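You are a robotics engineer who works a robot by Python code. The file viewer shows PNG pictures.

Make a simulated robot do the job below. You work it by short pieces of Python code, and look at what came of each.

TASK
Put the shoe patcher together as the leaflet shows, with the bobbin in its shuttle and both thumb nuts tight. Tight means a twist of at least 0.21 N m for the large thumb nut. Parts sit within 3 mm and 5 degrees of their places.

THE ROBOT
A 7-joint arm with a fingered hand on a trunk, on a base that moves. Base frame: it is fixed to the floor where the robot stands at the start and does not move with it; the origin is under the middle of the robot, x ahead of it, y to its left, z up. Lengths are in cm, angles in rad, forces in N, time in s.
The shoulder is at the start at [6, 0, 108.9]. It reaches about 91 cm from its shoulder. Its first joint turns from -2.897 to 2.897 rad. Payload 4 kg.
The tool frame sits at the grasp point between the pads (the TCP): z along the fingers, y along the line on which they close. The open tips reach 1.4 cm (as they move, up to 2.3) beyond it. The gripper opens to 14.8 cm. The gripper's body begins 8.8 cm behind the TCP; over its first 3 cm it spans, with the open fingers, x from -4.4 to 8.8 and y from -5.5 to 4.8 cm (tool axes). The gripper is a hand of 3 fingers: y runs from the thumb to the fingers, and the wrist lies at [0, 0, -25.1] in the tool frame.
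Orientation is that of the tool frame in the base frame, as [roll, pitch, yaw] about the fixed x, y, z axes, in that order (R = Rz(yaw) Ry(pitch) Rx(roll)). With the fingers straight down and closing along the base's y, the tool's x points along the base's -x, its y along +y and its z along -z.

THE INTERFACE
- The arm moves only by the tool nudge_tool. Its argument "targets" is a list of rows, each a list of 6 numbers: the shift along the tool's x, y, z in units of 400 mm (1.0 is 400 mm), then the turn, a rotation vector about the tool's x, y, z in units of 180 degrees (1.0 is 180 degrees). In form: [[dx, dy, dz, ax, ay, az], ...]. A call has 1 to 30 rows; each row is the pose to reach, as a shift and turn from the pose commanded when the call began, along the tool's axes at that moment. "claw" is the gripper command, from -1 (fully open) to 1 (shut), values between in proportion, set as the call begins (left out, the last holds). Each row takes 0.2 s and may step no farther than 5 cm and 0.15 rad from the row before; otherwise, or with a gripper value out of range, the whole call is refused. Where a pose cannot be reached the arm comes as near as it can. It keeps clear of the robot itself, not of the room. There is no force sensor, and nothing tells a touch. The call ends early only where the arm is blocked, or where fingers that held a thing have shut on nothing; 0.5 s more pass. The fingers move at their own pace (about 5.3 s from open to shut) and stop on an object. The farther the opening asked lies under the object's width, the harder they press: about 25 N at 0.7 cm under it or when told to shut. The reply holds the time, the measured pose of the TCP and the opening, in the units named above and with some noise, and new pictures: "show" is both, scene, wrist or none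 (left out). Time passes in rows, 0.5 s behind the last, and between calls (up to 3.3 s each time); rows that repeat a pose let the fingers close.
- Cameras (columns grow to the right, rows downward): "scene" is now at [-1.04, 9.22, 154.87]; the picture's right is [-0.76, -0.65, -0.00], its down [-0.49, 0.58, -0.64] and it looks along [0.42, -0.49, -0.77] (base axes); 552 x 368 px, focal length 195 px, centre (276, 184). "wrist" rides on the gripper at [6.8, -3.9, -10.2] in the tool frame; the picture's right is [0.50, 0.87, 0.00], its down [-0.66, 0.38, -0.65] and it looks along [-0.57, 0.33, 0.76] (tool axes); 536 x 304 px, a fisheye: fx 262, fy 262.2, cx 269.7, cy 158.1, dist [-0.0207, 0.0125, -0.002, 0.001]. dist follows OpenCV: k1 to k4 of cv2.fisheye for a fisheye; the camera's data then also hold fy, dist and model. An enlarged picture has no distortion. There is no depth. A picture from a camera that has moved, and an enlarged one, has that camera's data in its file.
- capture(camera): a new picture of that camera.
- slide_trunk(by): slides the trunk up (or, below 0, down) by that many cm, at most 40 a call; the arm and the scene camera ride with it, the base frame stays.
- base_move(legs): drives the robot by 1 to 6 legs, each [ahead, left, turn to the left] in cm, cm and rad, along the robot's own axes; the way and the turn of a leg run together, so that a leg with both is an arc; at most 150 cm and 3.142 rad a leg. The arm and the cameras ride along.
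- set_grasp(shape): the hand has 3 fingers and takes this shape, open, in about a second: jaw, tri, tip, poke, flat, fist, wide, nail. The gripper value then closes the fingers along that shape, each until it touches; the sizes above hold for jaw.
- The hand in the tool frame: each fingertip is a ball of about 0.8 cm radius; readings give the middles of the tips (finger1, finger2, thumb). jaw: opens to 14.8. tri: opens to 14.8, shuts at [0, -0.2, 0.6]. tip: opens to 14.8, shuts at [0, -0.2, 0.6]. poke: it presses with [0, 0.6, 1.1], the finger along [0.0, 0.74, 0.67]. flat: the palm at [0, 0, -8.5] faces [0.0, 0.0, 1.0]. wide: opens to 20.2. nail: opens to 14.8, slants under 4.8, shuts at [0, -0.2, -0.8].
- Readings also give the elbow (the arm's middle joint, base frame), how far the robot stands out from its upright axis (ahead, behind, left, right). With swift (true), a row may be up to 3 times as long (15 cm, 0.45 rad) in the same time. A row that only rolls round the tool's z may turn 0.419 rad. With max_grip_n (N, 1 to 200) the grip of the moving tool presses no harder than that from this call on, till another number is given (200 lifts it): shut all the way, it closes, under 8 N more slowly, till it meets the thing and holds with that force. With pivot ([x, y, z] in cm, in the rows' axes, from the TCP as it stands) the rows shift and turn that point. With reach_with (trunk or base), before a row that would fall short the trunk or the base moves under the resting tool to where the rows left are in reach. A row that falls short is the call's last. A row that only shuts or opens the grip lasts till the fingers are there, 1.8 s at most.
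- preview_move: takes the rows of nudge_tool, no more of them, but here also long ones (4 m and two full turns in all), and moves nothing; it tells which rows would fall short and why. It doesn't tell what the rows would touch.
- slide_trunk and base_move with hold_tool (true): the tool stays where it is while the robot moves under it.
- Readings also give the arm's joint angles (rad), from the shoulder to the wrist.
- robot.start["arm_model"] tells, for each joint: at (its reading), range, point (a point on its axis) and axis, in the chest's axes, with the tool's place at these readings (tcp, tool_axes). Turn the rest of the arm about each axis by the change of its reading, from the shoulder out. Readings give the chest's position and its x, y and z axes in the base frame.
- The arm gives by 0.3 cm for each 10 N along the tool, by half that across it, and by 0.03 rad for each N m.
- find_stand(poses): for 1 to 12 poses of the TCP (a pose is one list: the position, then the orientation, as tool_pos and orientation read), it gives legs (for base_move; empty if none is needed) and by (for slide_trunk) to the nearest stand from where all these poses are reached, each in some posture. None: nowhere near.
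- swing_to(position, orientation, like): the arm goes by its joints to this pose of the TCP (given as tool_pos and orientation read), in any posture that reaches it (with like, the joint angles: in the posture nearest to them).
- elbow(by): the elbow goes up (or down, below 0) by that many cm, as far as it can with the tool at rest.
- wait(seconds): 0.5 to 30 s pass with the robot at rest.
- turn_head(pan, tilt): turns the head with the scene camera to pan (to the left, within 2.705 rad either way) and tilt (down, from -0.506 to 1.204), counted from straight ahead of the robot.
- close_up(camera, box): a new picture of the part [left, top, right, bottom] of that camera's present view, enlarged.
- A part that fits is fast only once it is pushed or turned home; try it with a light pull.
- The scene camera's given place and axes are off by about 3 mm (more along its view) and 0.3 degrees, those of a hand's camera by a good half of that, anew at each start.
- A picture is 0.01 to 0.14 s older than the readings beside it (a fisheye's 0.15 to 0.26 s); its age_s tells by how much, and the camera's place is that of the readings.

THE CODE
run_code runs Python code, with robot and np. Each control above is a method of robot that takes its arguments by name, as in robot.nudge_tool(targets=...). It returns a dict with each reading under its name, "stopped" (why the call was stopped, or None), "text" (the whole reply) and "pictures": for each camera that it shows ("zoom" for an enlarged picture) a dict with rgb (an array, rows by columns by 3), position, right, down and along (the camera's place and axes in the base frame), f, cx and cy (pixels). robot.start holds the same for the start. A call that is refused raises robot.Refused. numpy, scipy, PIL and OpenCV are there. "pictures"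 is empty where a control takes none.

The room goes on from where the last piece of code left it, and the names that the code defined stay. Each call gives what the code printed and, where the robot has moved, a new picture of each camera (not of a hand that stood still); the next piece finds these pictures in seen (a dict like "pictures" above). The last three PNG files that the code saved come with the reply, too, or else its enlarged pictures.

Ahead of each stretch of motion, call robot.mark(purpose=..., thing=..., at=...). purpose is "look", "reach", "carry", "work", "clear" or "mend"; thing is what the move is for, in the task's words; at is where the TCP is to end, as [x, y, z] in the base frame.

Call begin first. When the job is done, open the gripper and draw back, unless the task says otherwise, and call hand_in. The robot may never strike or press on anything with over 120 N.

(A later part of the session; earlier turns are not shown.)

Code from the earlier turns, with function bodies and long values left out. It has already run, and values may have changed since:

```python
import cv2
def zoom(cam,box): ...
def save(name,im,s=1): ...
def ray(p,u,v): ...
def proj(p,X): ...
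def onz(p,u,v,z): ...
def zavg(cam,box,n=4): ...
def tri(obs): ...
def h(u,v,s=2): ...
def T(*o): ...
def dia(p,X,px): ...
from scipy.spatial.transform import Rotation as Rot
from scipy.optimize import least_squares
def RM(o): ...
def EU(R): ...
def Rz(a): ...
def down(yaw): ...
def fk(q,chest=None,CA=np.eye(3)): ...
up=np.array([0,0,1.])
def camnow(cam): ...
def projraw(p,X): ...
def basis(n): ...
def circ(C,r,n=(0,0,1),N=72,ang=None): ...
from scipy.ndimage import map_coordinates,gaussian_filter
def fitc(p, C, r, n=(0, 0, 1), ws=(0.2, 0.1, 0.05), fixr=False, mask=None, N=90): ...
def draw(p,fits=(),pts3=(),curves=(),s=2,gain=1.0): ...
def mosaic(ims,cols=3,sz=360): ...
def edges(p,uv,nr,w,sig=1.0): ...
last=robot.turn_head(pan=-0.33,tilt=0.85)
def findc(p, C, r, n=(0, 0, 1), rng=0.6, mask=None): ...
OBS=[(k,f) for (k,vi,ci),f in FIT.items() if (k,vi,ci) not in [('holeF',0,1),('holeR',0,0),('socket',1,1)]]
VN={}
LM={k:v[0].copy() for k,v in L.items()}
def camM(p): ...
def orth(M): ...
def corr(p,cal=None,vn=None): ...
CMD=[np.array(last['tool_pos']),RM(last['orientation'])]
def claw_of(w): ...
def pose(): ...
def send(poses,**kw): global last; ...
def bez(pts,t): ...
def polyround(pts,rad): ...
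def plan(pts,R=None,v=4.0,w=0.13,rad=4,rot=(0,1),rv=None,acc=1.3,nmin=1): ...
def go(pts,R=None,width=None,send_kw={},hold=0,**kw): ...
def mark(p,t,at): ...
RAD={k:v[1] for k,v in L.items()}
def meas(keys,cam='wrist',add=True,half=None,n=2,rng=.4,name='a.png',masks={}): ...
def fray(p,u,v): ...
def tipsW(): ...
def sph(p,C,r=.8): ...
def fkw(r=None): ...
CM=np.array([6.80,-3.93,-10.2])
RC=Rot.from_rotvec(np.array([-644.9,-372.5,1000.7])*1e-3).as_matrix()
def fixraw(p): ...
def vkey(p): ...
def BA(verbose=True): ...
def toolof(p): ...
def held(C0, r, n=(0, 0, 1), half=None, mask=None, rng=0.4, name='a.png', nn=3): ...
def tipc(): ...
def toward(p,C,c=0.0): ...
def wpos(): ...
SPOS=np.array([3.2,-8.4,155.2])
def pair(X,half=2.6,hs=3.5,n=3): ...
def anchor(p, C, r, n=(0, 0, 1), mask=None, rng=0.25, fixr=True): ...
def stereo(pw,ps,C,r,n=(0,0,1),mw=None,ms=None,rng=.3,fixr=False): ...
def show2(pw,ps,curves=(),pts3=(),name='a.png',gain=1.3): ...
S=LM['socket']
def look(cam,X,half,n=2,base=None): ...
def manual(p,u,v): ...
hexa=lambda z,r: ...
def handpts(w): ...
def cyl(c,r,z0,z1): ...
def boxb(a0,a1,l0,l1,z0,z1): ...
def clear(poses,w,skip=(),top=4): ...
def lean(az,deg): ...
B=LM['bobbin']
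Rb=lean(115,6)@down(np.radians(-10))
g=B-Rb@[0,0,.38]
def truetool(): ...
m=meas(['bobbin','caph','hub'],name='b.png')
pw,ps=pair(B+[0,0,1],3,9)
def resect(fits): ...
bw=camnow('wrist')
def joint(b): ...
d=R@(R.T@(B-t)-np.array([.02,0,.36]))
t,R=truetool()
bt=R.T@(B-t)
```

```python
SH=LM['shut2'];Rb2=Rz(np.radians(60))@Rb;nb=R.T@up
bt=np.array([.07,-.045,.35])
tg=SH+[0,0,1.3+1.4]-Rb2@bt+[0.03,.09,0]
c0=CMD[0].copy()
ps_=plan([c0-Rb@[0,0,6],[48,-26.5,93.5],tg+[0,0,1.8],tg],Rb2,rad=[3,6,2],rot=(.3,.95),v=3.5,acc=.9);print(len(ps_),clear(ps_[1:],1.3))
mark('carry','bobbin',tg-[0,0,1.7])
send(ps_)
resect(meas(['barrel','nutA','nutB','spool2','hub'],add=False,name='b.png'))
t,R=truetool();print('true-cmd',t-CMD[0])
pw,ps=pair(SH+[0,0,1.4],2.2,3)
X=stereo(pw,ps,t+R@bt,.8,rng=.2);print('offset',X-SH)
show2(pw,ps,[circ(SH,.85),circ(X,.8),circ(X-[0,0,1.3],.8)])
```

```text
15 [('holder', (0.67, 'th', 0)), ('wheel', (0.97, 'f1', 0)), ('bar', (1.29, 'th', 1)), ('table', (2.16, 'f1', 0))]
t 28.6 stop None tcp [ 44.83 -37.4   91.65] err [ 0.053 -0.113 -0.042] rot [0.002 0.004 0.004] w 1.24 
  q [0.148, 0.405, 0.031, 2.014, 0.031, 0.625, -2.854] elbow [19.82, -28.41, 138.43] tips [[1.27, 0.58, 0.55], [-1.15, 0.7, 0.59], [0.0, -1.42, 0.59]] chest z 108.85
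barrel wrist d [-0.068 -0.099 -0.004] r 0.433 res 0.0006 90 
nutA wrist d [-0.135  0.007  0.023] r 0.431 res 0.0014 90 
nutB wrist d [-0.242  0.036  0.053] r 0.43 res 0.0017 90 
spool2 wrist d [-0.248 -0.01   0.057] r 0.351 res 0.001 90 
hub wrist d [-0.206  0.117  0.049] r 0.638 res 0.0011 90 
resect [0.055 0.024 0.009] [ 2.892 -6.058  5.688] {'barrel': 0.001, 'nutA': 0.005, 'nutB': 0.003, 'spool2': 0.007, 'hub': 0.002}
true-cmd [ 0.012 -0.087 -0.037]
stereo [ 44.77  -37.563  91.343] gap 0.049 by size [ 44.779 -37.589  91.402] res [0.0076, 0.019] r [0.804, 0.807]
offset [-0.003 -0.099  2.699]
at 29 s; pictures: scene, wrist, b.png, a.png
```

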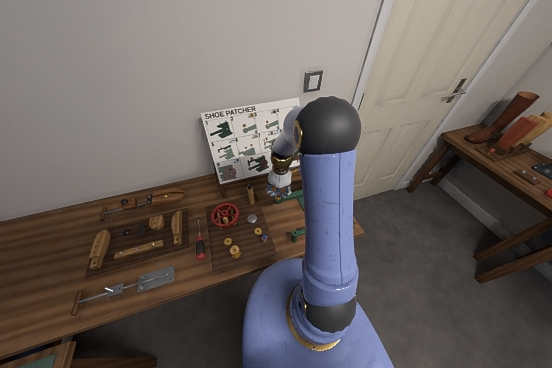

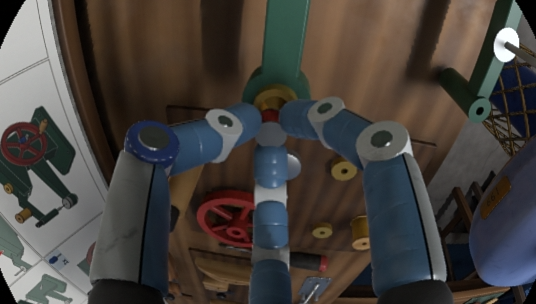

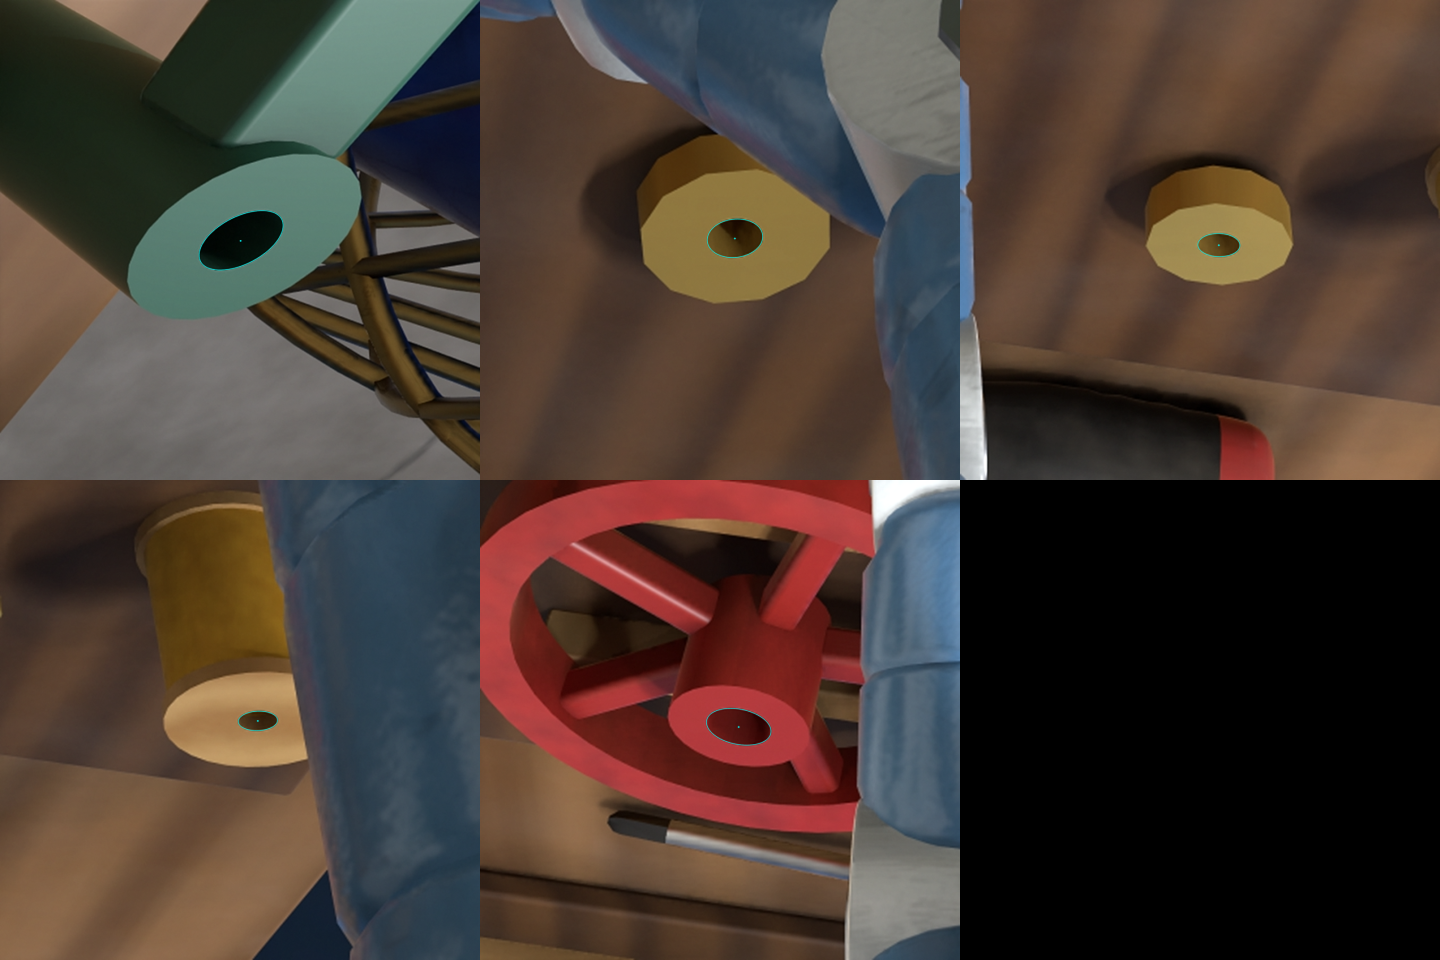

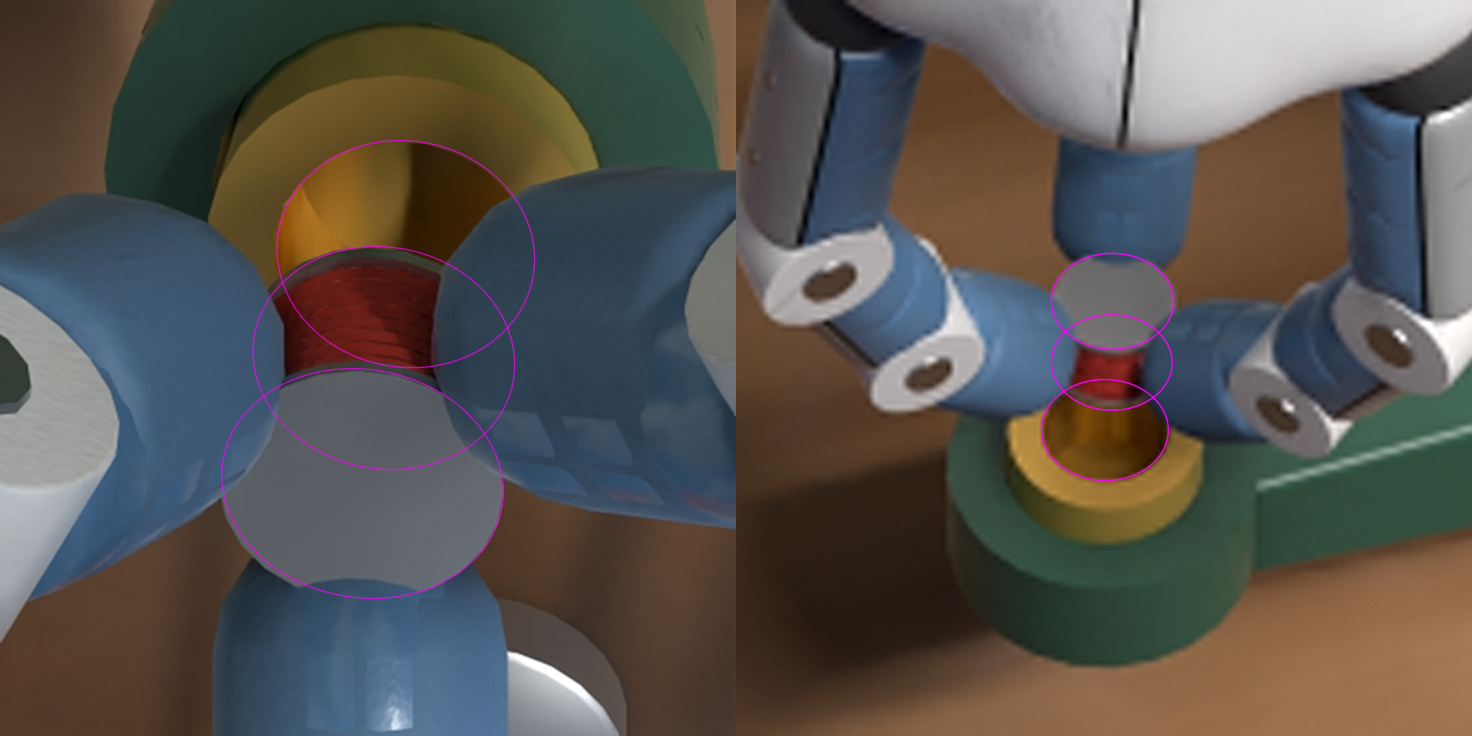

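```python
def fingerballs(t,R):
    out=[]
    for tp in np.array(last['fingertips']):
        e=np.r_[tp[:2]/np.linalg.norm(tp[:2]),0];rho=np.linalg.norm(tp[:2]);k=np.clip((rho-2.8)/5.4,0,1)
        ch=[(rho,tp[2],.86),(rho+.5*(1-k),tp[2]-.35,1.03),(rho+1.85*(1-k)-.1*k,-.82-.72*k,1.15),(np.interp(rho,[1.3,2.1,2.8,8.2],[4.75,5.2,5.7,6.9]),-4-.75*k,1.3),(3.5,-9,1.05)]
        for A,B_ in zip(ch[:-1],ch[1:]):
            for s in np.linspace(0,1,8):
                q=np.array(A)*(1-s)+np.array(B_)*s;out.append([*(t+R@(e*q[0]+[0,0,q[1]])),q[2]])
    return np.array(out)
def visible(p,X,balls):
    d=X-p['position'];n=np.linalg.norm(d,axis=1);d=d/n[:,None];c=balls[:,:3]-p['position']
    s=np.clip(d@c.T,0,n[:,None]);dist=np.linalg.norm(s[...,None]*d[:,None,:]-c[None],axis=2)
    return (dist>balls[None,:,3]).all(1)
def fitcyl(pics,C,n,rings,balls=None,ws=(.12,.06,.03),tilt=.05,N=120,sides=(),verbose=True,prior=1.0):
    # rings: (offset along n, radius, facing) facing: None or least cosine toward the camera; sides: (off0,off1,r) silhouettes
    C=np.array(C,float);n=np.array(n,float);n/=np.linalg.norm(n);a,b=basis(n);x=np.zeros(5)
    th=np.linspace(0,2*np.pi,N,endpoint=False);U=np.outer(np.cos(th),a)+np.outer(np.sin(th),b);Tg=np.cross(n,U)
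    Rx=lambda x:Rot.from_rotvec(a*x[3]+b*x[4]).as_matrix()
    for w in ws:
        data=[]
        for p in pics:
            sc=p['f']/((C-p['position'])@p['along']);sig=round(max(1.0,p['f']/(1170 if p['cam']=='scene' else 1570)*0.8),1)
            v=Rx(x).T@(p['position']-C-x[:3]);v-=n*(v@n);vd=np.linalg.norm(v);v/=vd
            Ml=[];Tl=[]
            for rg in rings:
                if len(rg)>3 and rg[3]!=p['cam']: continue
                off,r,fc=rg[:3];mk=np.ones(N,bool) if fc is None else (fc(U,v) if callable(fc) else U@v>fc)
                Ml.append((n*off+r*U)[mk]);Tl.append(Tg[mk])
            for sd in sides:
                if len(sd)>3 and sd[3]!=p['cam']: continue
                o0,o1,r=sd[:3];cs=r/vd
                for sg in(1,-1):
                    u=v*cs+sg*np.cross(n,v)*np.sqrt(1-cs*cs);oo=np.linspace(o0,o1,20)
                    Ml.append(np.outer(oo,n)+r*u);Tl.append(np.tile(n,(20,1)))
            if not Ml: continue
            M=np.vstack(Ml);Tm=np.vstack(Tl);X=M@Rx(x).T+C+x[:3]
            uv=proj(p,X);tg=proj(p,X+.01*Tm@Rx(x).T)-uv;nr=np.stack([tg[:,1],-tg[:,0]],1);nr/=np.linalg.norm(nr,axis=1)[:,None]
            e,g=edges(p,uv,nr,max(2.5*sig,w*sc),sig);ok=g>.4
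            if balls is not None: ok&=visible(p,X,balls)
            data.append((p,M[ok],e[ok],nr[ok],sc,.006 if p['cam']=='wrist' else .012))
        def f(y): return np.concatenate([np.sum((proj(p,M@Rx(y).T+C+y[:3])-e)*nr,1)/sc/s for p,M,e,nr,sc,s in data]+[y[3:]/tilt,y[:3]/prior])
        s=least_squares(f,x,loss='cauchy',f_scale=max(1,w/.03),x_scale=.01);x=s.x
    if verbose:
        sd=np.sqrt(np.diag(np.linalg.pinv(s.jac.T@s.jac)))
        print('fit',C+x[:3],'axis',Rx(x)@n,'n',[len(d[1]) for d in data],'med',round(float(np.median(abs(s.fun))),2),'sd',sd)
    global EDG;EDG={id(d[0]):d[2] for d in data}
    return C+x[:3],Rx(x)@n
_draw=draw
def draw(p,fits=(),pts3=(),curves=(),s=2,gain=1.0):
    im=_draw(p,fits,pts3,curves,s,gain)
    for e in globals().get('EDG',{}).get(id(p),[]): cv2.circle(im,tuple(int(v) for v in np.round(((e+.5)*s-.5)*16)),20,(0,255,0),-1,cv2.LINE_AA,4)
    return im
pb=corr([f for k,f in OBS if k=='bobbin'][-1]['p'])
save('b.png',draw(pb,curves=[circ(B-[0,0,hh],.803) for hh in(1.2,1.3)],gain=1.8,s=3)[400:1200,400:1300])
resect(meas(['barrel','nutA','nutB','spool2','hub'],add=False,name=None))
t,R=truetool();print('true-cmd',t-CMD[0])
pw,ps=pair(SH+[0,0,1.4],2.0,2.6,4);fb=fingerballs(t,R)
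Sx,_=fitcyl([pw,ps],SH,up,[(0,.85,.1),(0,1.3,.1)],fb,tilt=1e-4,ws=(.06,.03));print(Sx-SH)
X,nx=fitcyl([pw,ps],X,up,[(0,.803,None),(-1.2,.803,.3)],fb)
print('offset top',X-Sx,'bottom',X-1.2*nx-Sx)
show2(pw,ps,[circ(Sx,.85),circ(X,.8,nx),circ(X-1.2*nx,.8,nx)],gain=1.6)
```

```text
barrel wrist d [ 0.001  0.    -0.001] r 0.432 res 0.0007 90 
nutA wrist d [ 0.004 -0.001 -0.002] r 0.43 res 0.0014 90 
nutB wrist d [ 0.002 -0.001 -0.001] r 0.429 res 0.0014 90 
spool2 wrist d [-0.005  0.002  0.004] r 0.35 res 0.001 90 
hub wrist d [-0.002  0.001 -0.   ] r 0.638 res 0.0011 90 
resect [0.054 0.024 0.009] [ 2.902 -6.045  5.682] {'barrel': 0.001, 'nutA': 0.005, 'nutB': 0.003, 'spool2': 0.007, 'hub': 0.002}
true-cmd [ 0.013 -0.087 -0.037]
fit [ 44.791 -37.45   88.63 ] axis [-0.  0.  1.] n [91, 110] med 0.73 sd [0.002 0.002 0.004 0.    0.   ]
[ 0.018  0.013 -0.014]
fit [ 44.755 -37.604  91.405] axis [-0.038  0.056  0.998] n [88, 86] med 1.11 sd [0.003 0.003 0.004 0.002 0.006]
offset top [-0.036 -0.154  2.775] bottom [ 0.01  -0.22   1.578]
at 29 s; pictures: b.png, a.png
```

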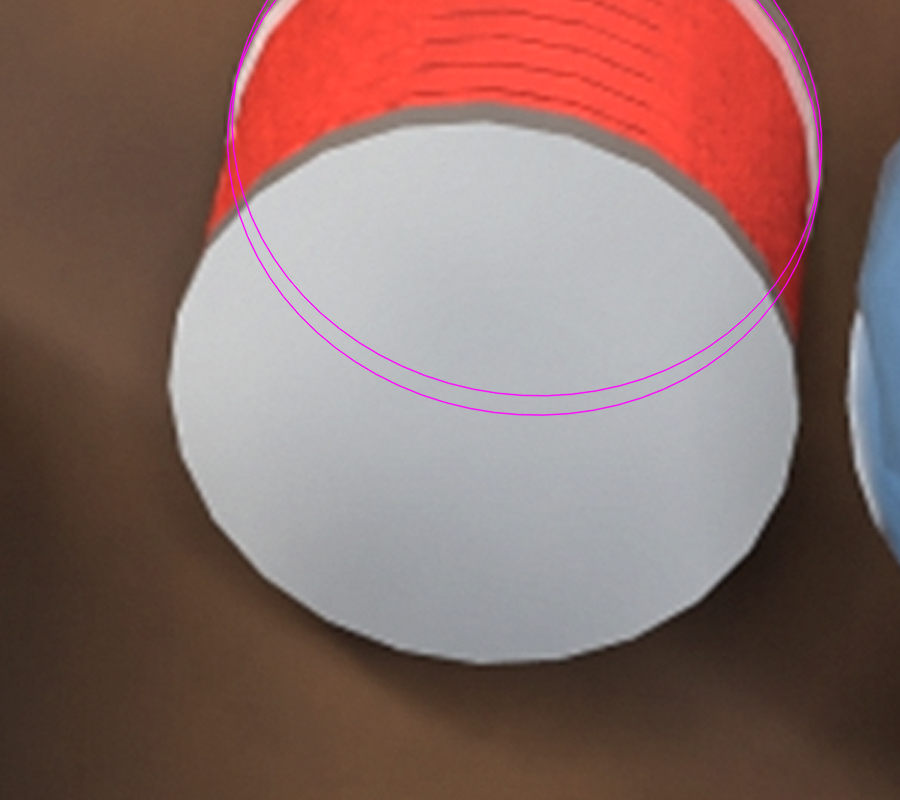

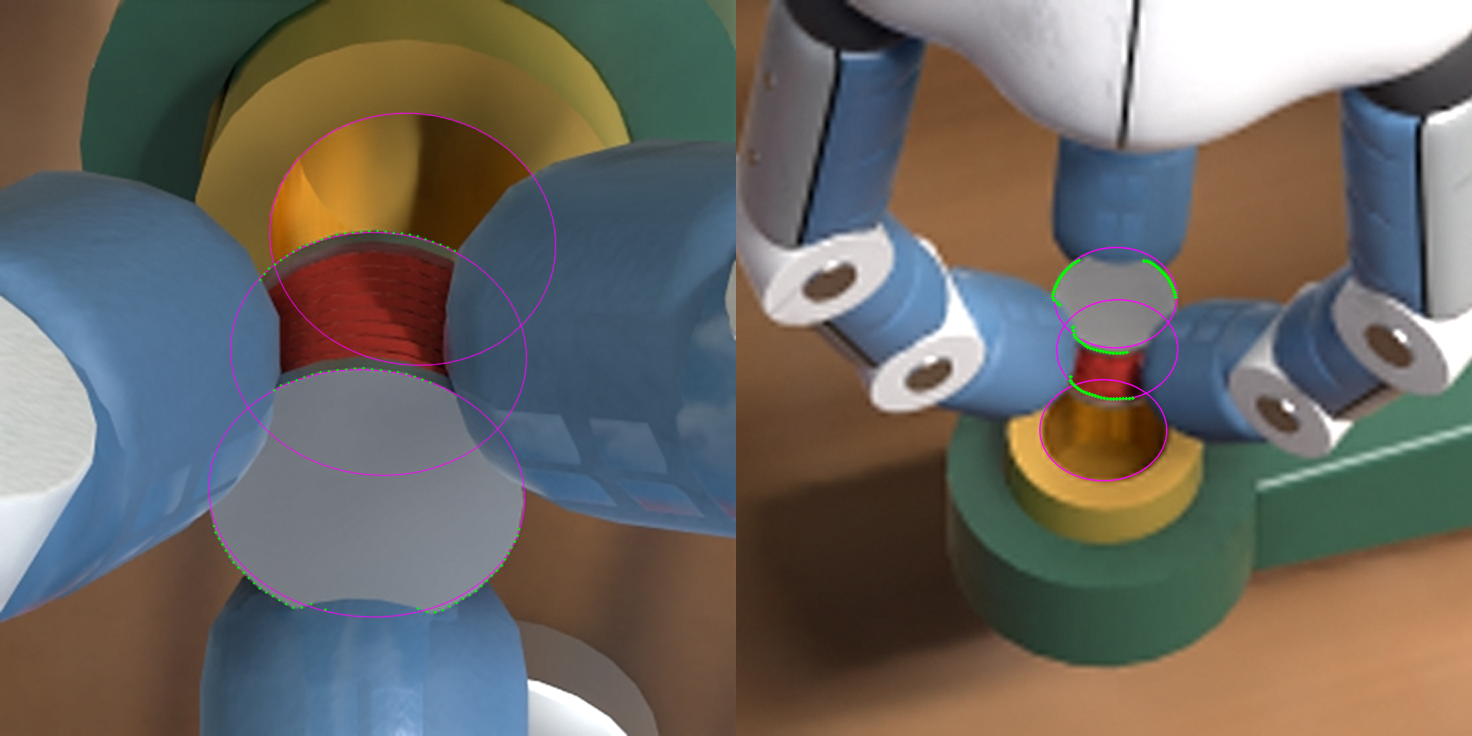

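```python
def profile(p,C,r,zs,n=up):
    v=p['position']-C;v=v-n*(v@n);v/=np.linalg.norm(v)
    uv=proj(p,C+r*v+np.outer(zs,n));im=np.asarray(p['rgb'],float)
    pr=np.stack([map_coordinates(gaussian_filter(im[...,c],.8),[uv[:,1],uv[:,0]],order=1) for c in range(3)],1);g=np.linalg.norm(np.gradient(pr,axis=0),axis=1)
    return [(round(float(zs[i]),3),round(float(g[i]),1)) for i in range(1,len(zs)-1) if g[i]>g[i-1] and g[i]>=g[i+1] and g[i]>.2*g.max()]
print(profile(pb,B,.803,np.arange(.1,-1.6,-.01)))
save('b.png',draw(pb,curves=[circ(B-[0,0,1.3],.803),circ(B-[0,0,1.2],.76)],gain=1.8,s=3)[200:1150,450:1350])
```

```text
[(0.01, 17.0), (-0.09, 12.3), (-0.18, 6.0), (-0.26, 6.6), (-0.3, 6.7), (-0.4, 5.0), (-0.44, 4.0), (-0.53, 6.6), (-0.57, 6.2), (-0.65, 4.9), (-0.7, 3.6), (-0.78, 5.2), (-0.83, 4.2), (-1.08, 10.9), (-1.18, 9.0), (-1.29, 10.3)]
at 29 s; pictures: b.png
```

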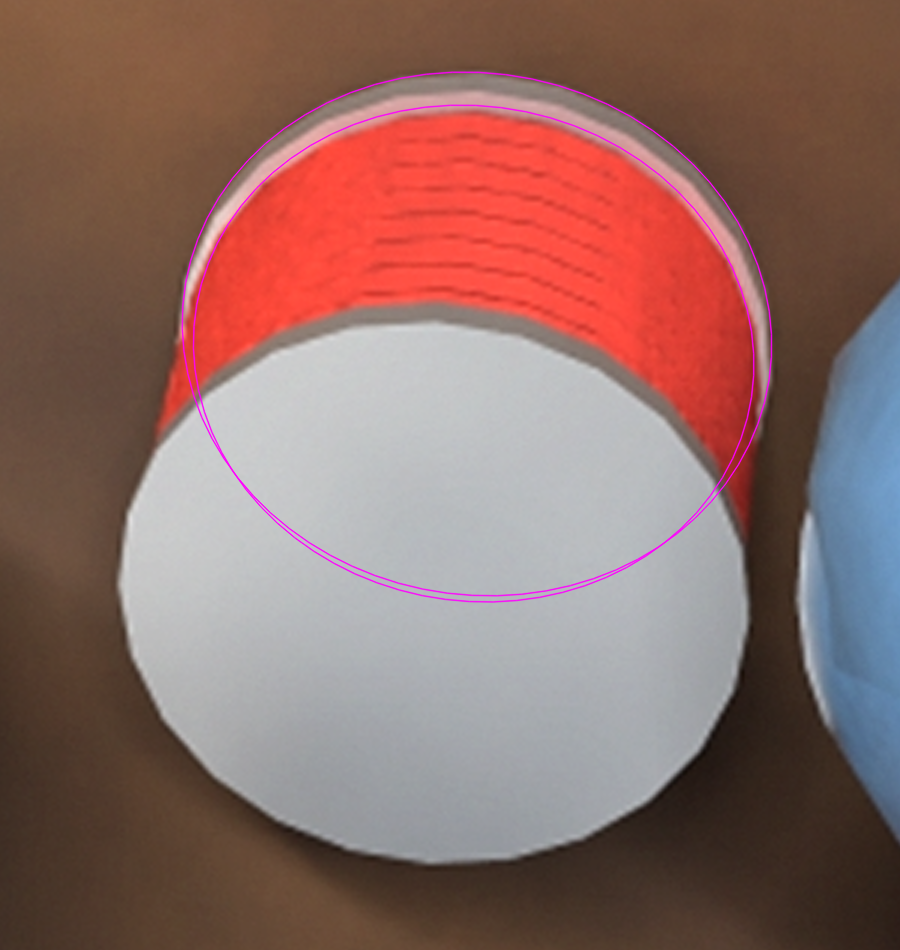

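```python
ZT=RC.T@np.array([0,0,1.])
def resect(fits):
    fits=[(k,f) for k,f in fits.items() if f['res']<0.006 and abs(f['r']/RAD[k]-1)<.06 and f['k']>15]
    p0=fits[0][1]['p']
    def ff(vn):
        out=[vn[:3]/.1,(RC@vn[3:])/[.0015,.0015,.005]]
        for k,f in fits:
            p=corr(f['p'],vn=vn);d=LM[k]-p['position'];n=np.linalg.norm(d)
            out.append(np.r_[(d-ray(p,*f['uv'])*n)/.005,(f['ar']*n-RAD[k])/(.003 if f['k']>80 and RAD[k]>.3 else .015)])
        return np.concatenate(out)
    s=least_squares(ff,np.zeros(6),x_scale=[.1,.1,.1,.001,.001,.001],loss='soft_l1',f_scale=2);VN[vkey(p0)]=s.x
    print('resect',s.x[:3],RC@s.x[3:]*1e3,{k:round(float(np.linalg.norm(r[:3])*.005),3) for (k,f),r in zip(fits,s.fun[6:].reshape(-1,4))})
BOB=[(0,.803,None,'wrist'),(-1.29,.803,.3,'wrist'),(-1.2,.74,.5),(0,.803,lambda U,v:U@v<0,'scene'),(-.1,.803,.6)]
X,nx=fitcyl([pw,ps],SH+[-.01,-.12,2.74],up,BOB,fb,ws=(.06,.04,.025))
print('offset top',X-Sx,'bottom',X-1.3*nx-Sx)
show2(pw,ps,[circ(Sx,.85),circ(X,.8,nx),circ(X-1.3*nx,.8,nx)],gain=1.6)
```

```text
fit [ 44.771 -37.572  91.383] axis [-0.042  0.014  0.999] n [133, 81] med 0.53 sd [0.002 0.002 0.003 0.001 0.004]
offset top [-0.02  -0.122  2.753] bottom [ 0.034 -0.139  1.454]
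at 29 s; pictures: a.png
```

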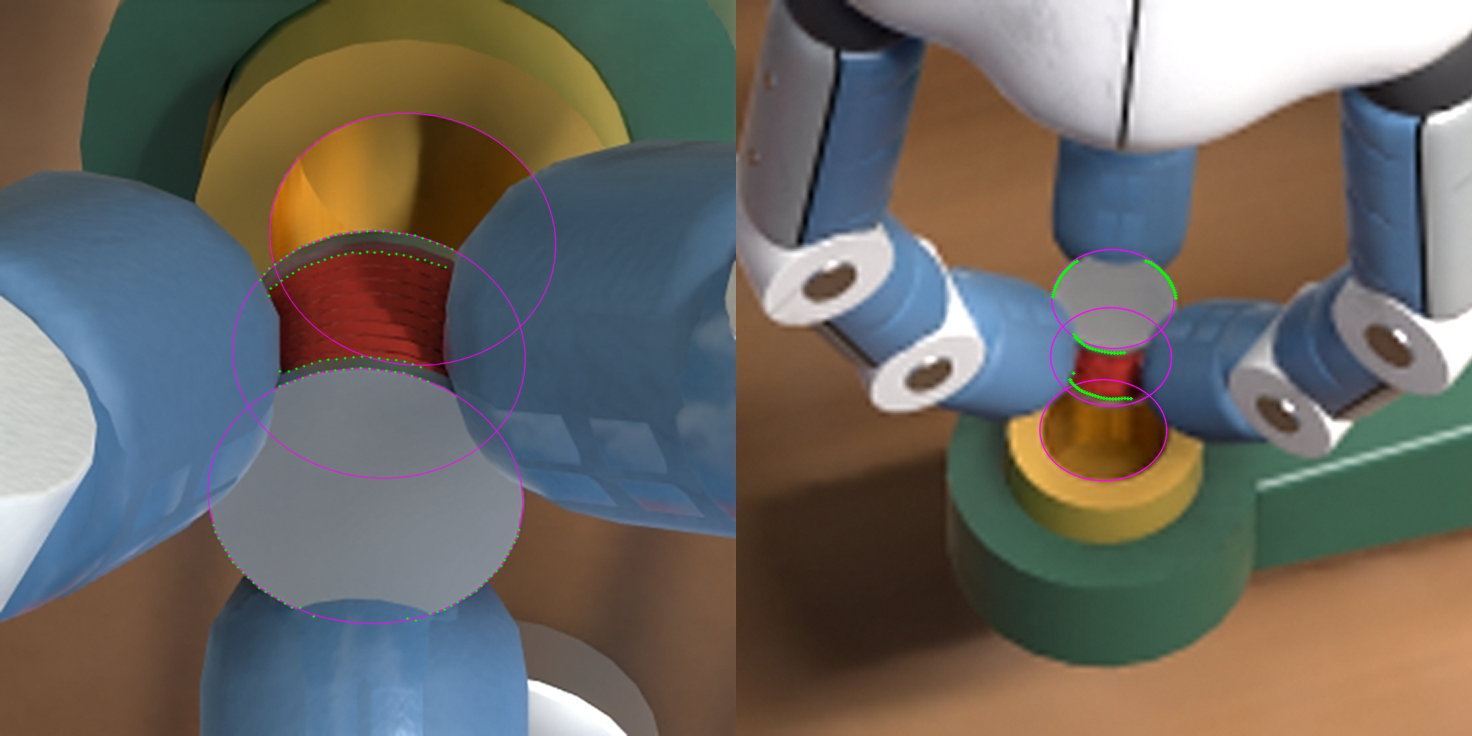

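```python
def align(a,b):
    v=np.cross(a,b);s=np.linalg.norm(v)
    return np.eye(3) if s<1e-9 else Rot.from_rotvec(v/s*np.arctan2(s,a@b)).as_matrix()
def target_for(t,Xh,Xt,dR):
    # command that takes the held point Xh to Xt and turns by dR
    return CMD[0]+(Xt+dR@(t-Xh)-t),dR@CMD[1]
bt=R.T@(X-t);nb=R.T@nx
pn,Rn=target_for(t,X-1.3*nx,Sx+[0,0,.17],align(nx,up))
go([pn],Rn,v=.9,acc=.45)
def bobcheck():
    global t,R,pw,ps,X,nx,bt,nb
    resect(meas(['barrel','nutA','nutB','spool2','hub'],add=False,name=None))
    t,R=truetool();print('true-cmd',t-CMD[0])
    pw,ps=pair(SH+[0,0,1.0],2.0,2.6,4);fb=fingerballs(t,R)
    ps=anchor(ps,S,RAD['socket']+.755,mask=toward(SPOS,S,.5),rng=.05) if False else ps
    X,nx=fitcyl([pw,ps],t+R@bt,R@nb,BOB,fb,ws=(.06,.04,.025))
    print('offset top',X-Sx,'bottom',X-1.3*nx-Sx,'slip',R.T@(X-t)-bt)
    show2(pw,ps,[circ(Sx,.85),circ(Sx,1.3),circ(X,.8,nx),circ(X-1.3*nx,.8,nx)],gain=1.8)
bobcheck()
```

```text
t 29.8 stop None tcp [ 44.81 -37.24  90.31] err [ 0.001 -0.07  -0.101] rot [-0.001 -0.004  0.002] w 1.25 
  q [0.171, 0.452, 0.063, 1.986, 0.002, 0.646, -2.826] elbow [20.91, -29.37, 137.75] tips [[1.27, 0.58, 0.55], [-1.15, 0.7, 0.59], [0.0, -1.42, 0.59]] chest z 108.91
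barrel wrist d [-0.017 -0.006  0.012] r 0.43 res 0.0009 90 
nutA wrist d [-0.066 -0.01  -0.001] r 0.43 res 0.0013 90 
nutB wrist d [-0.073 -0.009 -0.016] r 0.429 res 0.0015 90 
spool2 wrist d [-0.07  -0.018 -0.01 ] r 0.349 res 0.001 90 
hub wrist d [-0.087  0.018 -0.029] r 0.637 res 0.0013 90 
resect [-0.066  0.008 -0.046] [ 0.236 -0.071  0.442] {'barrel': 0.001, 'nutA': 0.002, 'nutB': 0.005, 'spool2': 0.003, 'hub': 0.002}
true-cmd [-0.01 -0.12  0.01]
fit [ 44.78  -37.448  90.109] axis [-0.009  0.005  1.   ] n [130, 72] med 0.68 sd [0.002 0.003 0.005 0.002 0.004]
offset top [-0.011  0.002  1.479] bottom [ 0.    -0.003  0.179] slip [-0.031  0.018  0.038]
at 30 s; pictures: scene, wrist, a.png
```

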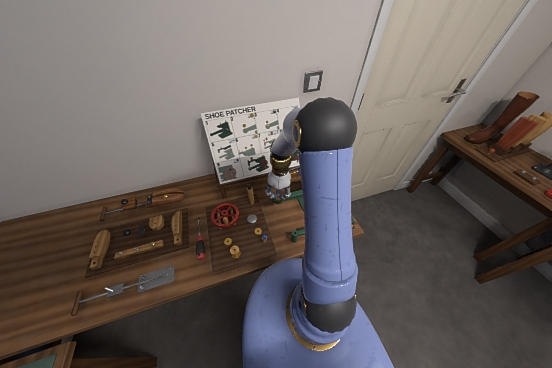

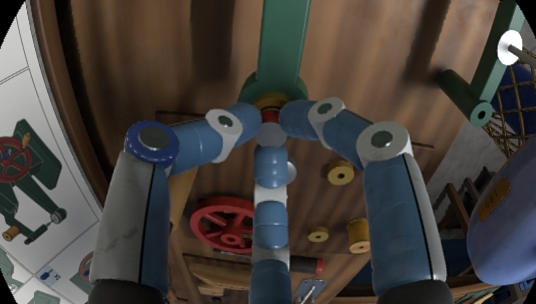

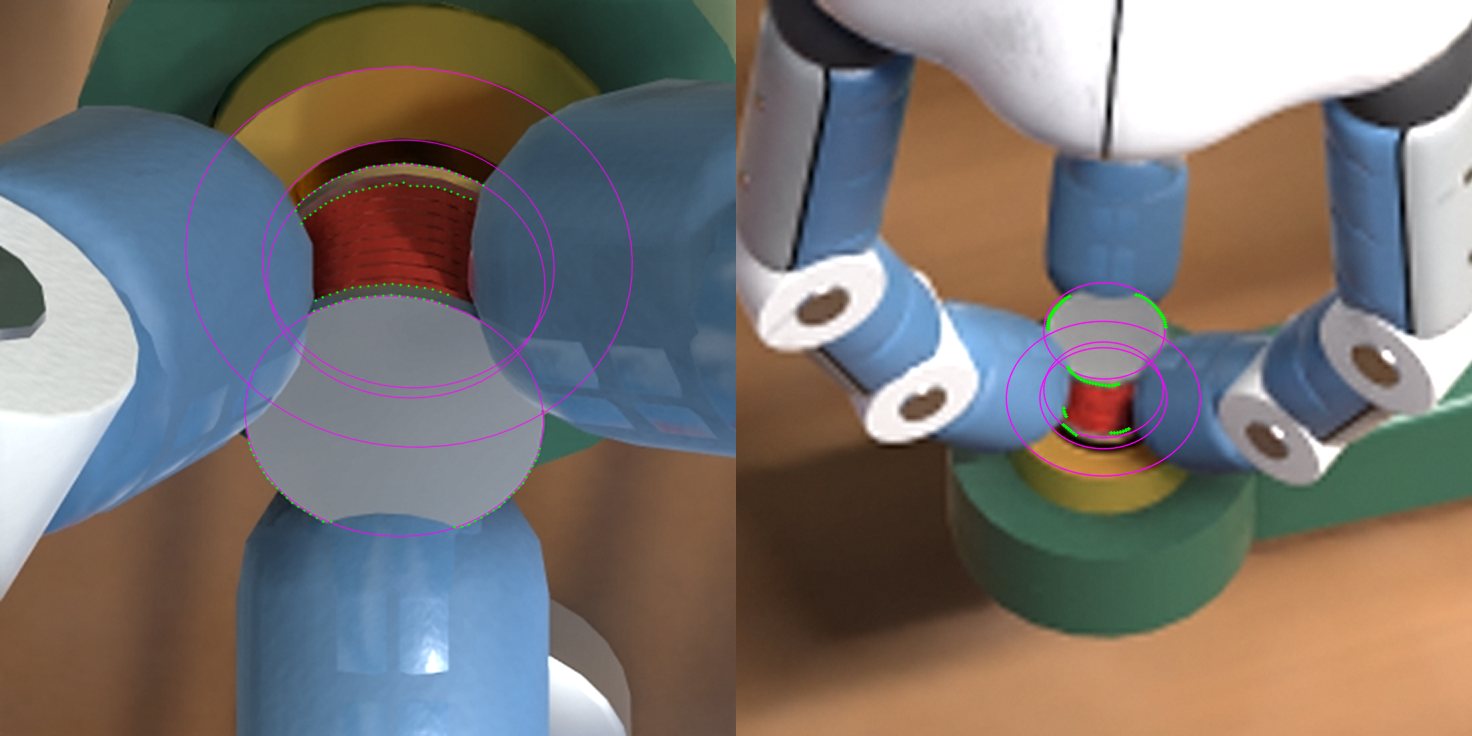

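```python
go([CMD[0]+[0,0,-.52]],v=.3,acc=.3)
bobcheck()
```

```text
t 30.5 stop None tcp [ 44.8  -37.2   89.97] err [-0.009 -0.03   0.079] rot [-0.003 -0.005  0.002] w 1.27 
  q [0.171, 0.459, 0.063, 1.988, 0.0, 0.637, -2.826] elbow [21.17, -29.31, 137.42] tips [[1.24, 0.56, 0.53], [-1.24, 0.63, 0.61], [0.0, -1.42, 0.59]] chest z 108.91
barrel wrist d [ 0.112  0.048 -0.074] r 0.429 res 0.001 90 
nutA wrist d [ 0.078 -0.026 -0.039] r 0.428 res 0.0013 90 
nutB wrist d [ 0.077 -0.044 -0.073] r 0.427 res 0.0013 90 
spool2 wrist d [ 0.09  -0.028 -0.084] r 0.349 res 0.001 90 
hub wrist d [ 0.02  -0.047 -0.066] r 0.636 res 0.0012 90 
resect [ 0.018  0.014 -0.155] [-0.621 -0.247 -0.717] {'barrel': 0.001, 'nutA': 0.001, 'nutB': 0.005, 'spool2': 0.003, 'hub': 0.002}
true-cmd [-0.065 -0.105  0.214]
fit [ 44.762 -37.437  89.829] axis [0.024 0.007 1.   ] n [119, 84] med 0.55 sd [0.002 0.003 0.004 0.002 0.004]
offset top [-0.029  0.013  1.199] bottom [-0.06   0.003 -0.101] slip [-0.053 -0.015  0.005]
at 31 s; pictures: scene, wrist, a.png
```

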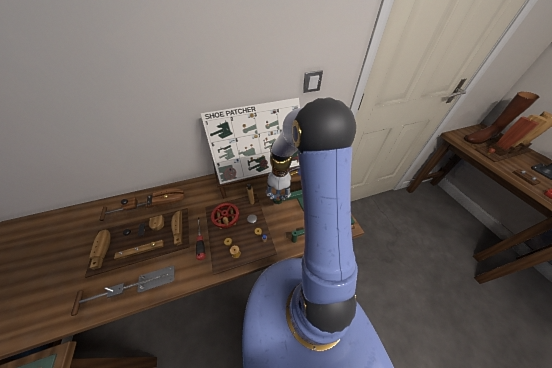

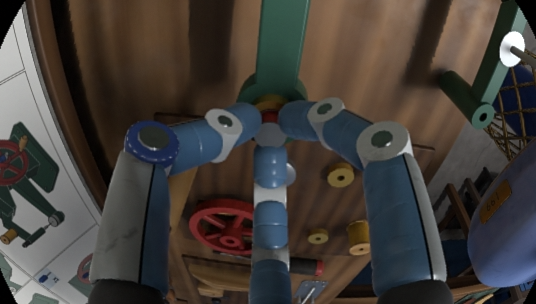

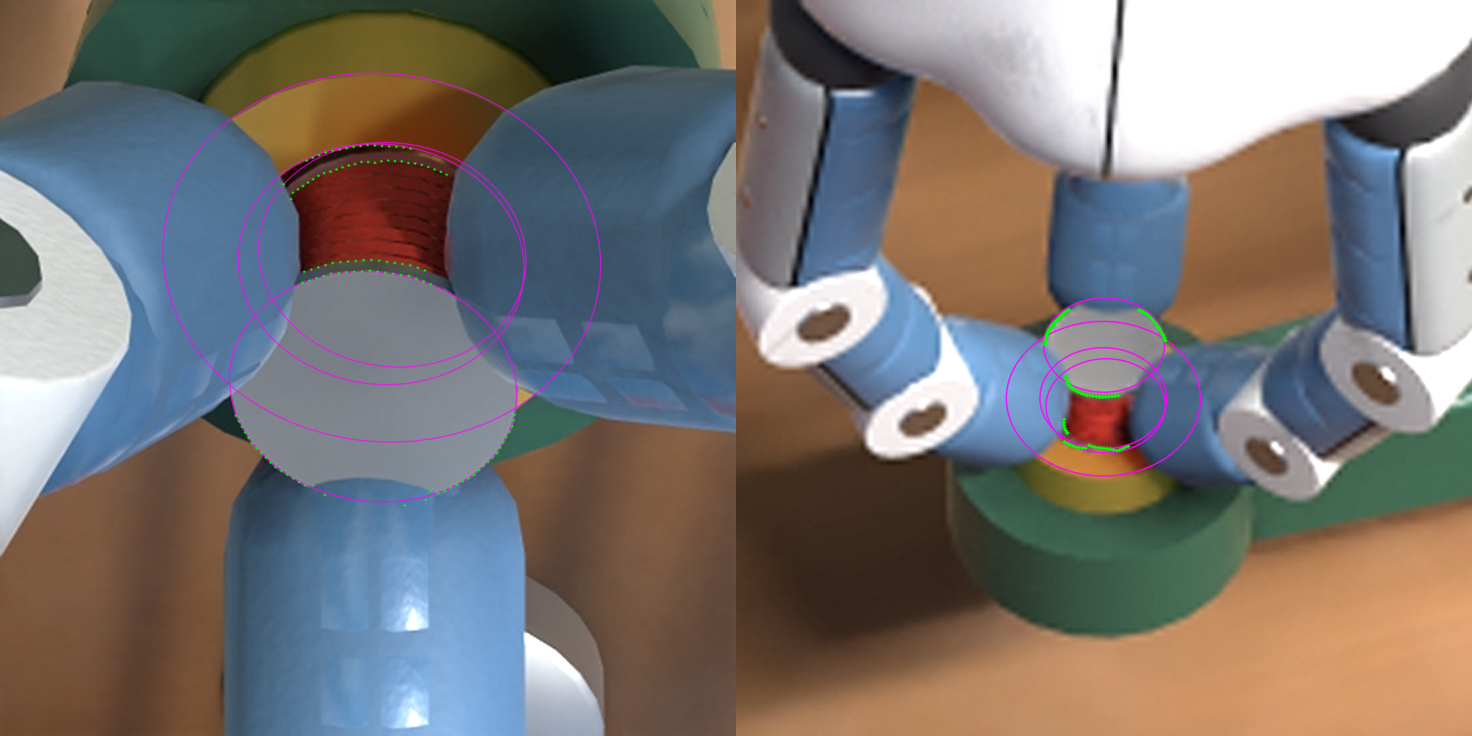

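```python
EDG={}
p=corr(look('wrist',Sx+[0,-.7,0],.9,8));save('a.png',draw(p,gain=2.2))
Sy,ny=fitcyl([pw,ps],Sx,up,[(0,.85,.5,'wrist'),(0,1.3,.3)],fingerballs(t,R),tilt=1e-4,ws=(.06,.03));print(Sy-Sx)
save('b.png',draw(p,curves=[circ(Sy,.85),circ(X-1.3*nx,.803,nx),circ(X-1.2*nx,.803,nx)],gain=2.2))
print(bt,[ (t+R@np.array(a))-Sx for a in last['fingertips']])
```

```text
fit [ 44.802 -37.416  88.589] axis [-0.  0.  1.] n [53, 27] med 0.37 sd [0.003 0.003 0.005 0.    0.   ]
[ 0.011  0.034 -0.041]
[ 0.178 -0.09   0.271] [array([-1.234, -0.415,  0.863]), array([0.304, 1.533, 0.891]), array([ 1.079, -0.734,  0.955])]
at 31 s; pictures: a.png, b.png
```

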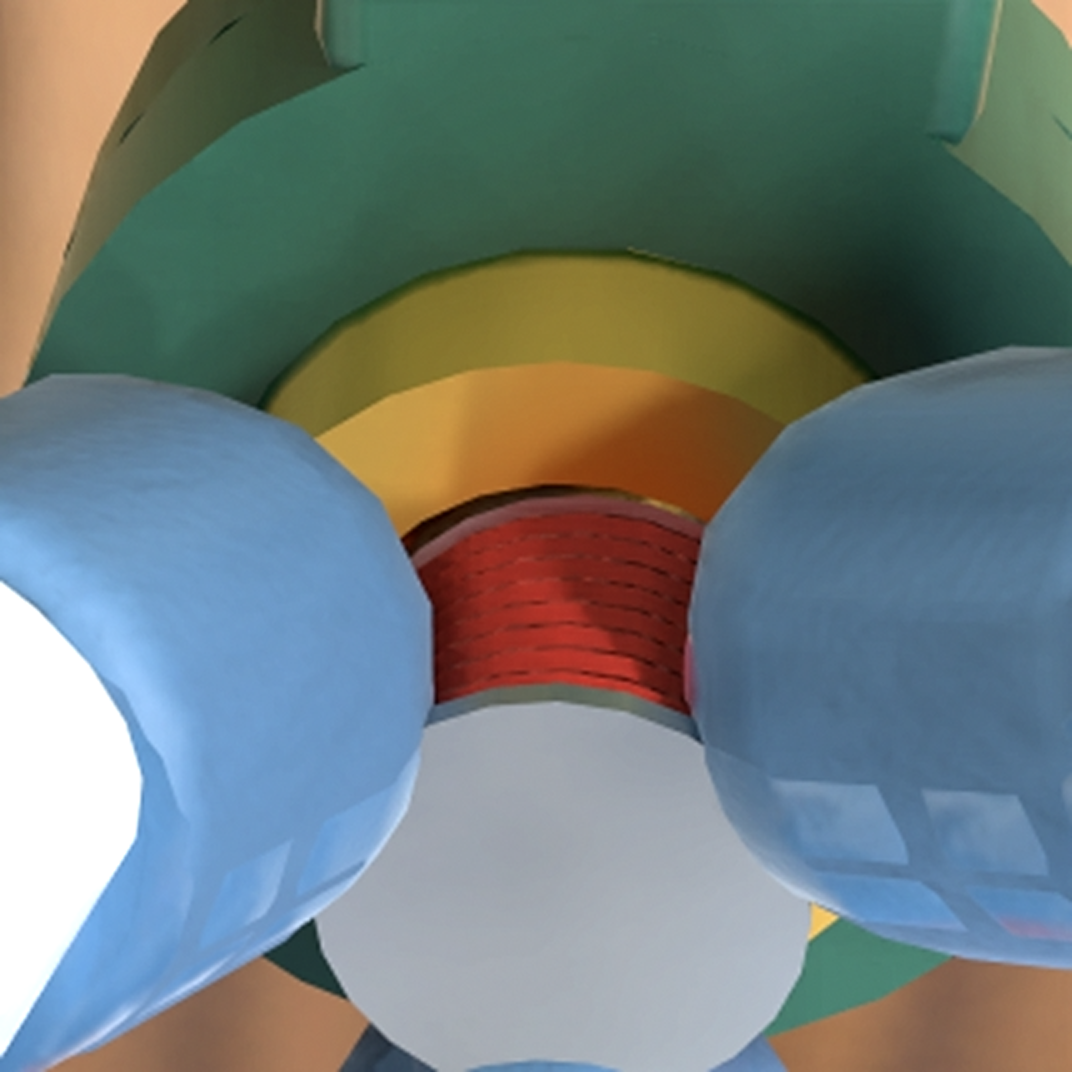

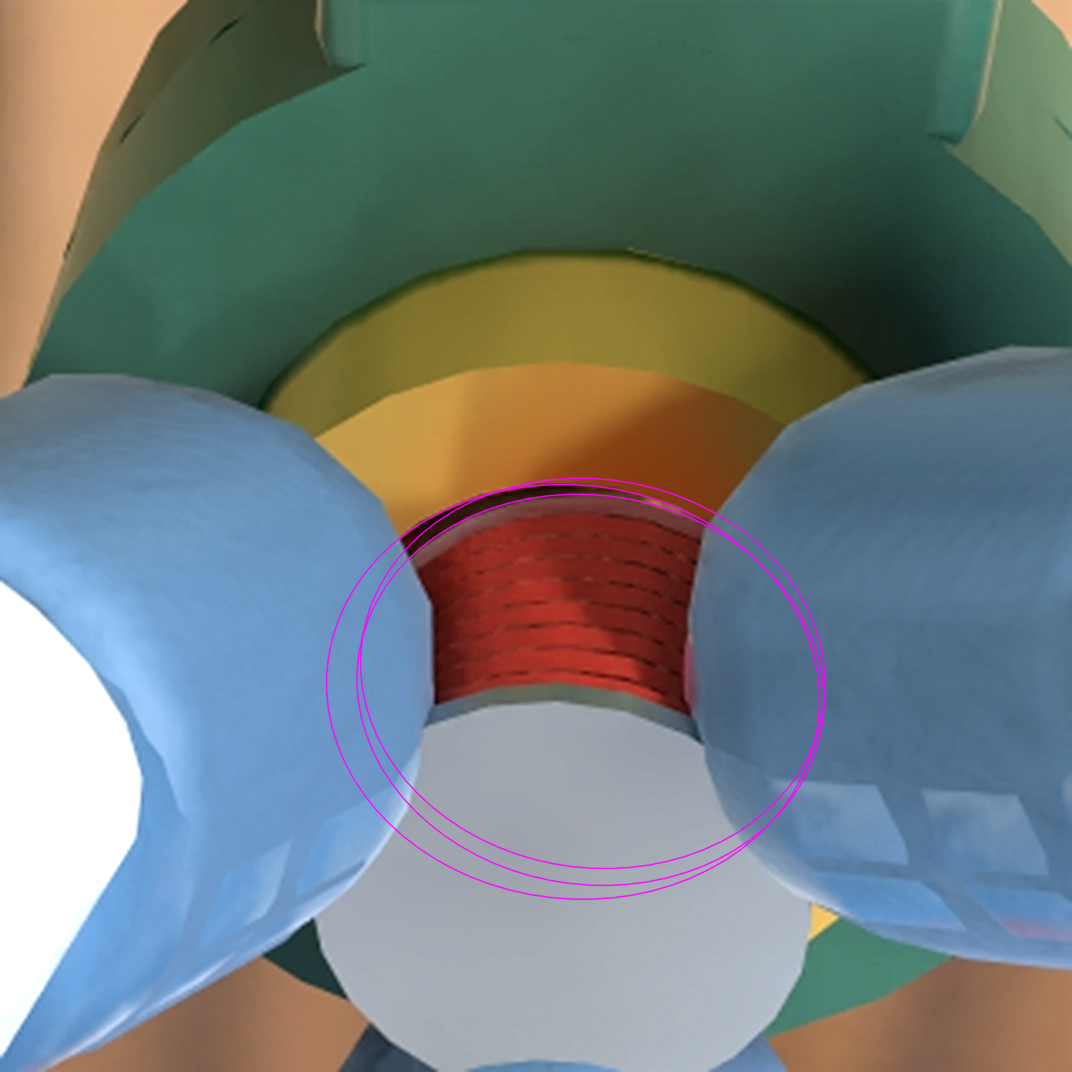

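```python
mark('clear','bobbin',CMD[0]+[0,0,3])
send([(CMD[0]+[.03,0,.1],CMD[1])],claw=claw_of(2.4))
pw,ps=pair(SH+[0,0,.5],2.0,2.6,3);show2(pw,ps,gain=1.6)
```

```text
t 31.3 stop None tcp [ 44.81 -37.19  89.92] err [-0.029 -0.02  -0.071] rot [-0.001 -0.004  0.002] w 1.63 
  q [0.171, 0.459, 0.063, 1.988, 0.0, 0.635, -2.826] elbow [21.17, -29.31, 137.42] tips [[1.33, 0.63, 0.56], [-1.33, 0.63, 0.62], [-0.04, -1.56, 0.65]] chest z 108.9
at 32 s; pictures: scene, wrist, a.png
```

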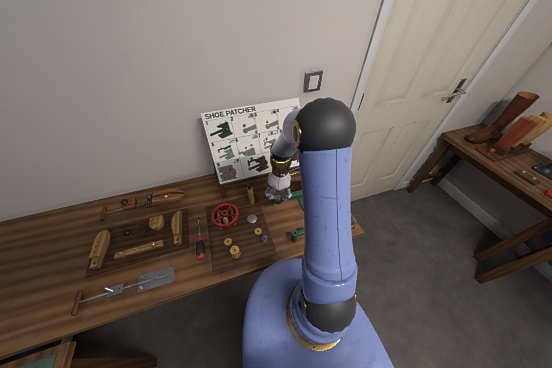

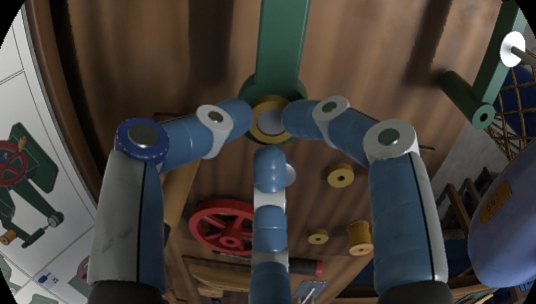

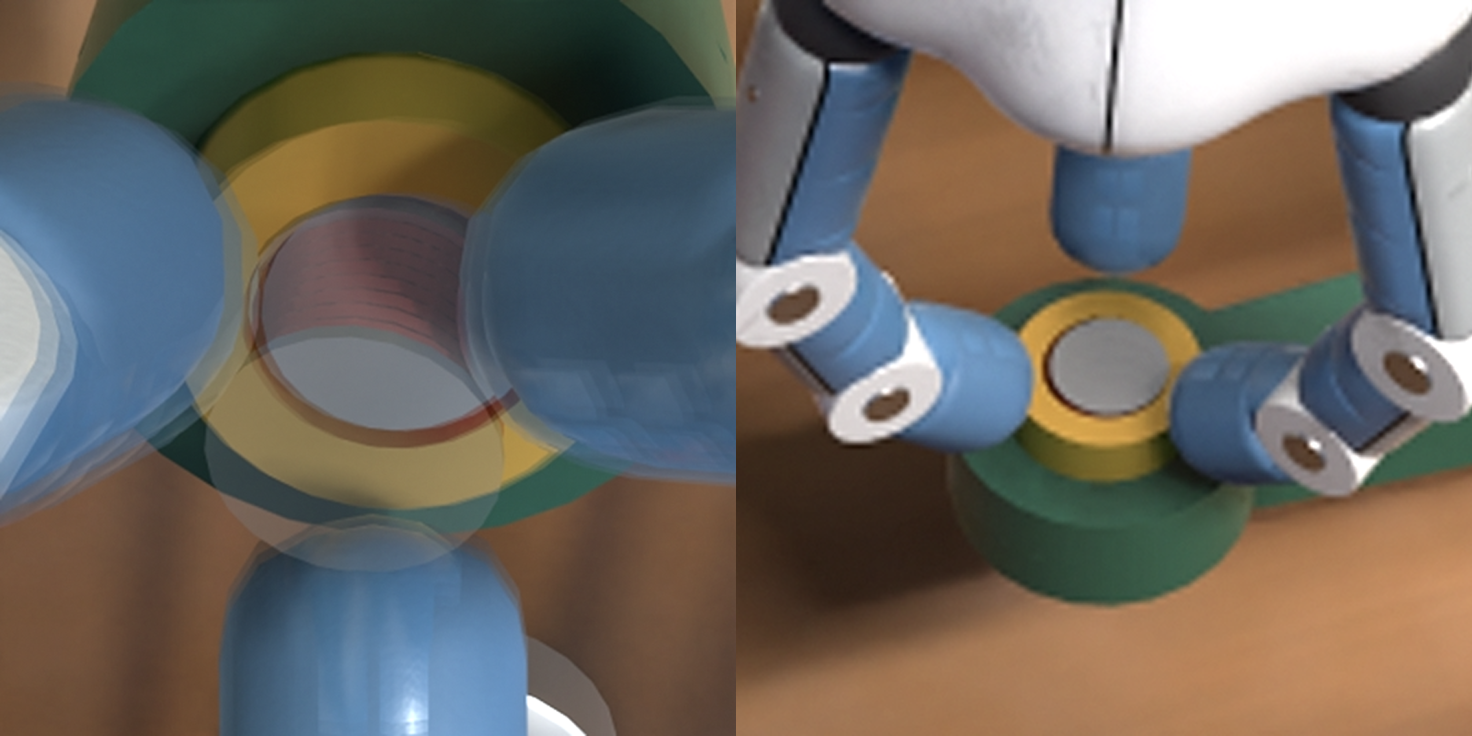

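```python
def settle():
    prev=None
    for i in range(8):
        p=camnow('wrist');cur=np.r_[p['position'],p['right']*10]
        if prev is not None and np.abs(cur-prev).max()<1e-6 and i>1: break
        prev=cur
CP=LM['caph'];meas(['caph','nutA','nutB','spool2','hub'],'scene',add=False,name='b.png')
g=np.array([CP[0],CP[1],80.42])
for yaw in(35,42,50,58): print(yaw,clear([(g,down(np.radians(yaw)))],5.0,skip=['cap','table']))
Rc=down(np.radians(50));c0=CMD[0].copy();OFF=np.array([0,.12,0])
ps_=plan([c0+[0,0,3.5],g+OFF+[0,0,12],g+OFF+[0,0,2]],Rc,rad=[3,6],rot=(.1,.7),v=3.5,acc=1);print(len(ps_),clear(ps_,5.0))
```

```text
caph scene d [-0.041  0.008 -0.026] r 0.184 res 0.0012 90 
nutA scene d [-0.043  0.008 -0.023] r 0.424 res 0.0022 90 
nutB scene d [-0.044 -0.005 -0.023] r 0.426 res 0.0021 90 
spool2 scene d [-0.05   0.008 -0.024] r 0.35 res 0.0025 90 
hub scene d [-0.046 -0.001 -0.033] r 0.634 res 0.0019 90 
35 [('wheel', (-0.0, 'f2', 0)), ('nutA', (0.28, 'f1', 0)), ('socket', (2.36, 'cam', 0)), ('holder', (2.57, 'th', 0))]
42 [('wheel', (0.32, 'f2', 0)), ('nutA', (0.63, 'f1', 0)), ('holder', (1.98, 'th', 0)), ('socket', (1.99, 'cam', 0))]
50 [('wheel', (0.82, 'f2', 0)), ('nutA', (1.17, 'f1', 0)), ('holder', (1.45, 'th', 0)), ('socket', (1.82, 'cam', 0))]
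58 [('holder', (1.17, 'th', 0)), ('wheel', (1.41, 'f2', 0)), ('nutA', (1.8, 'f1', 0)), ('socket', (1.94, 'cam', 0))]
10 [('cap', (1.24, 'th', 9)), ('socket', (1.36, 'f1', 0)), ('arm', (1.39, 'f1', 0)), ('holder', (1.48, 'th', 9))]
at 32 s; pictures: b.png
```

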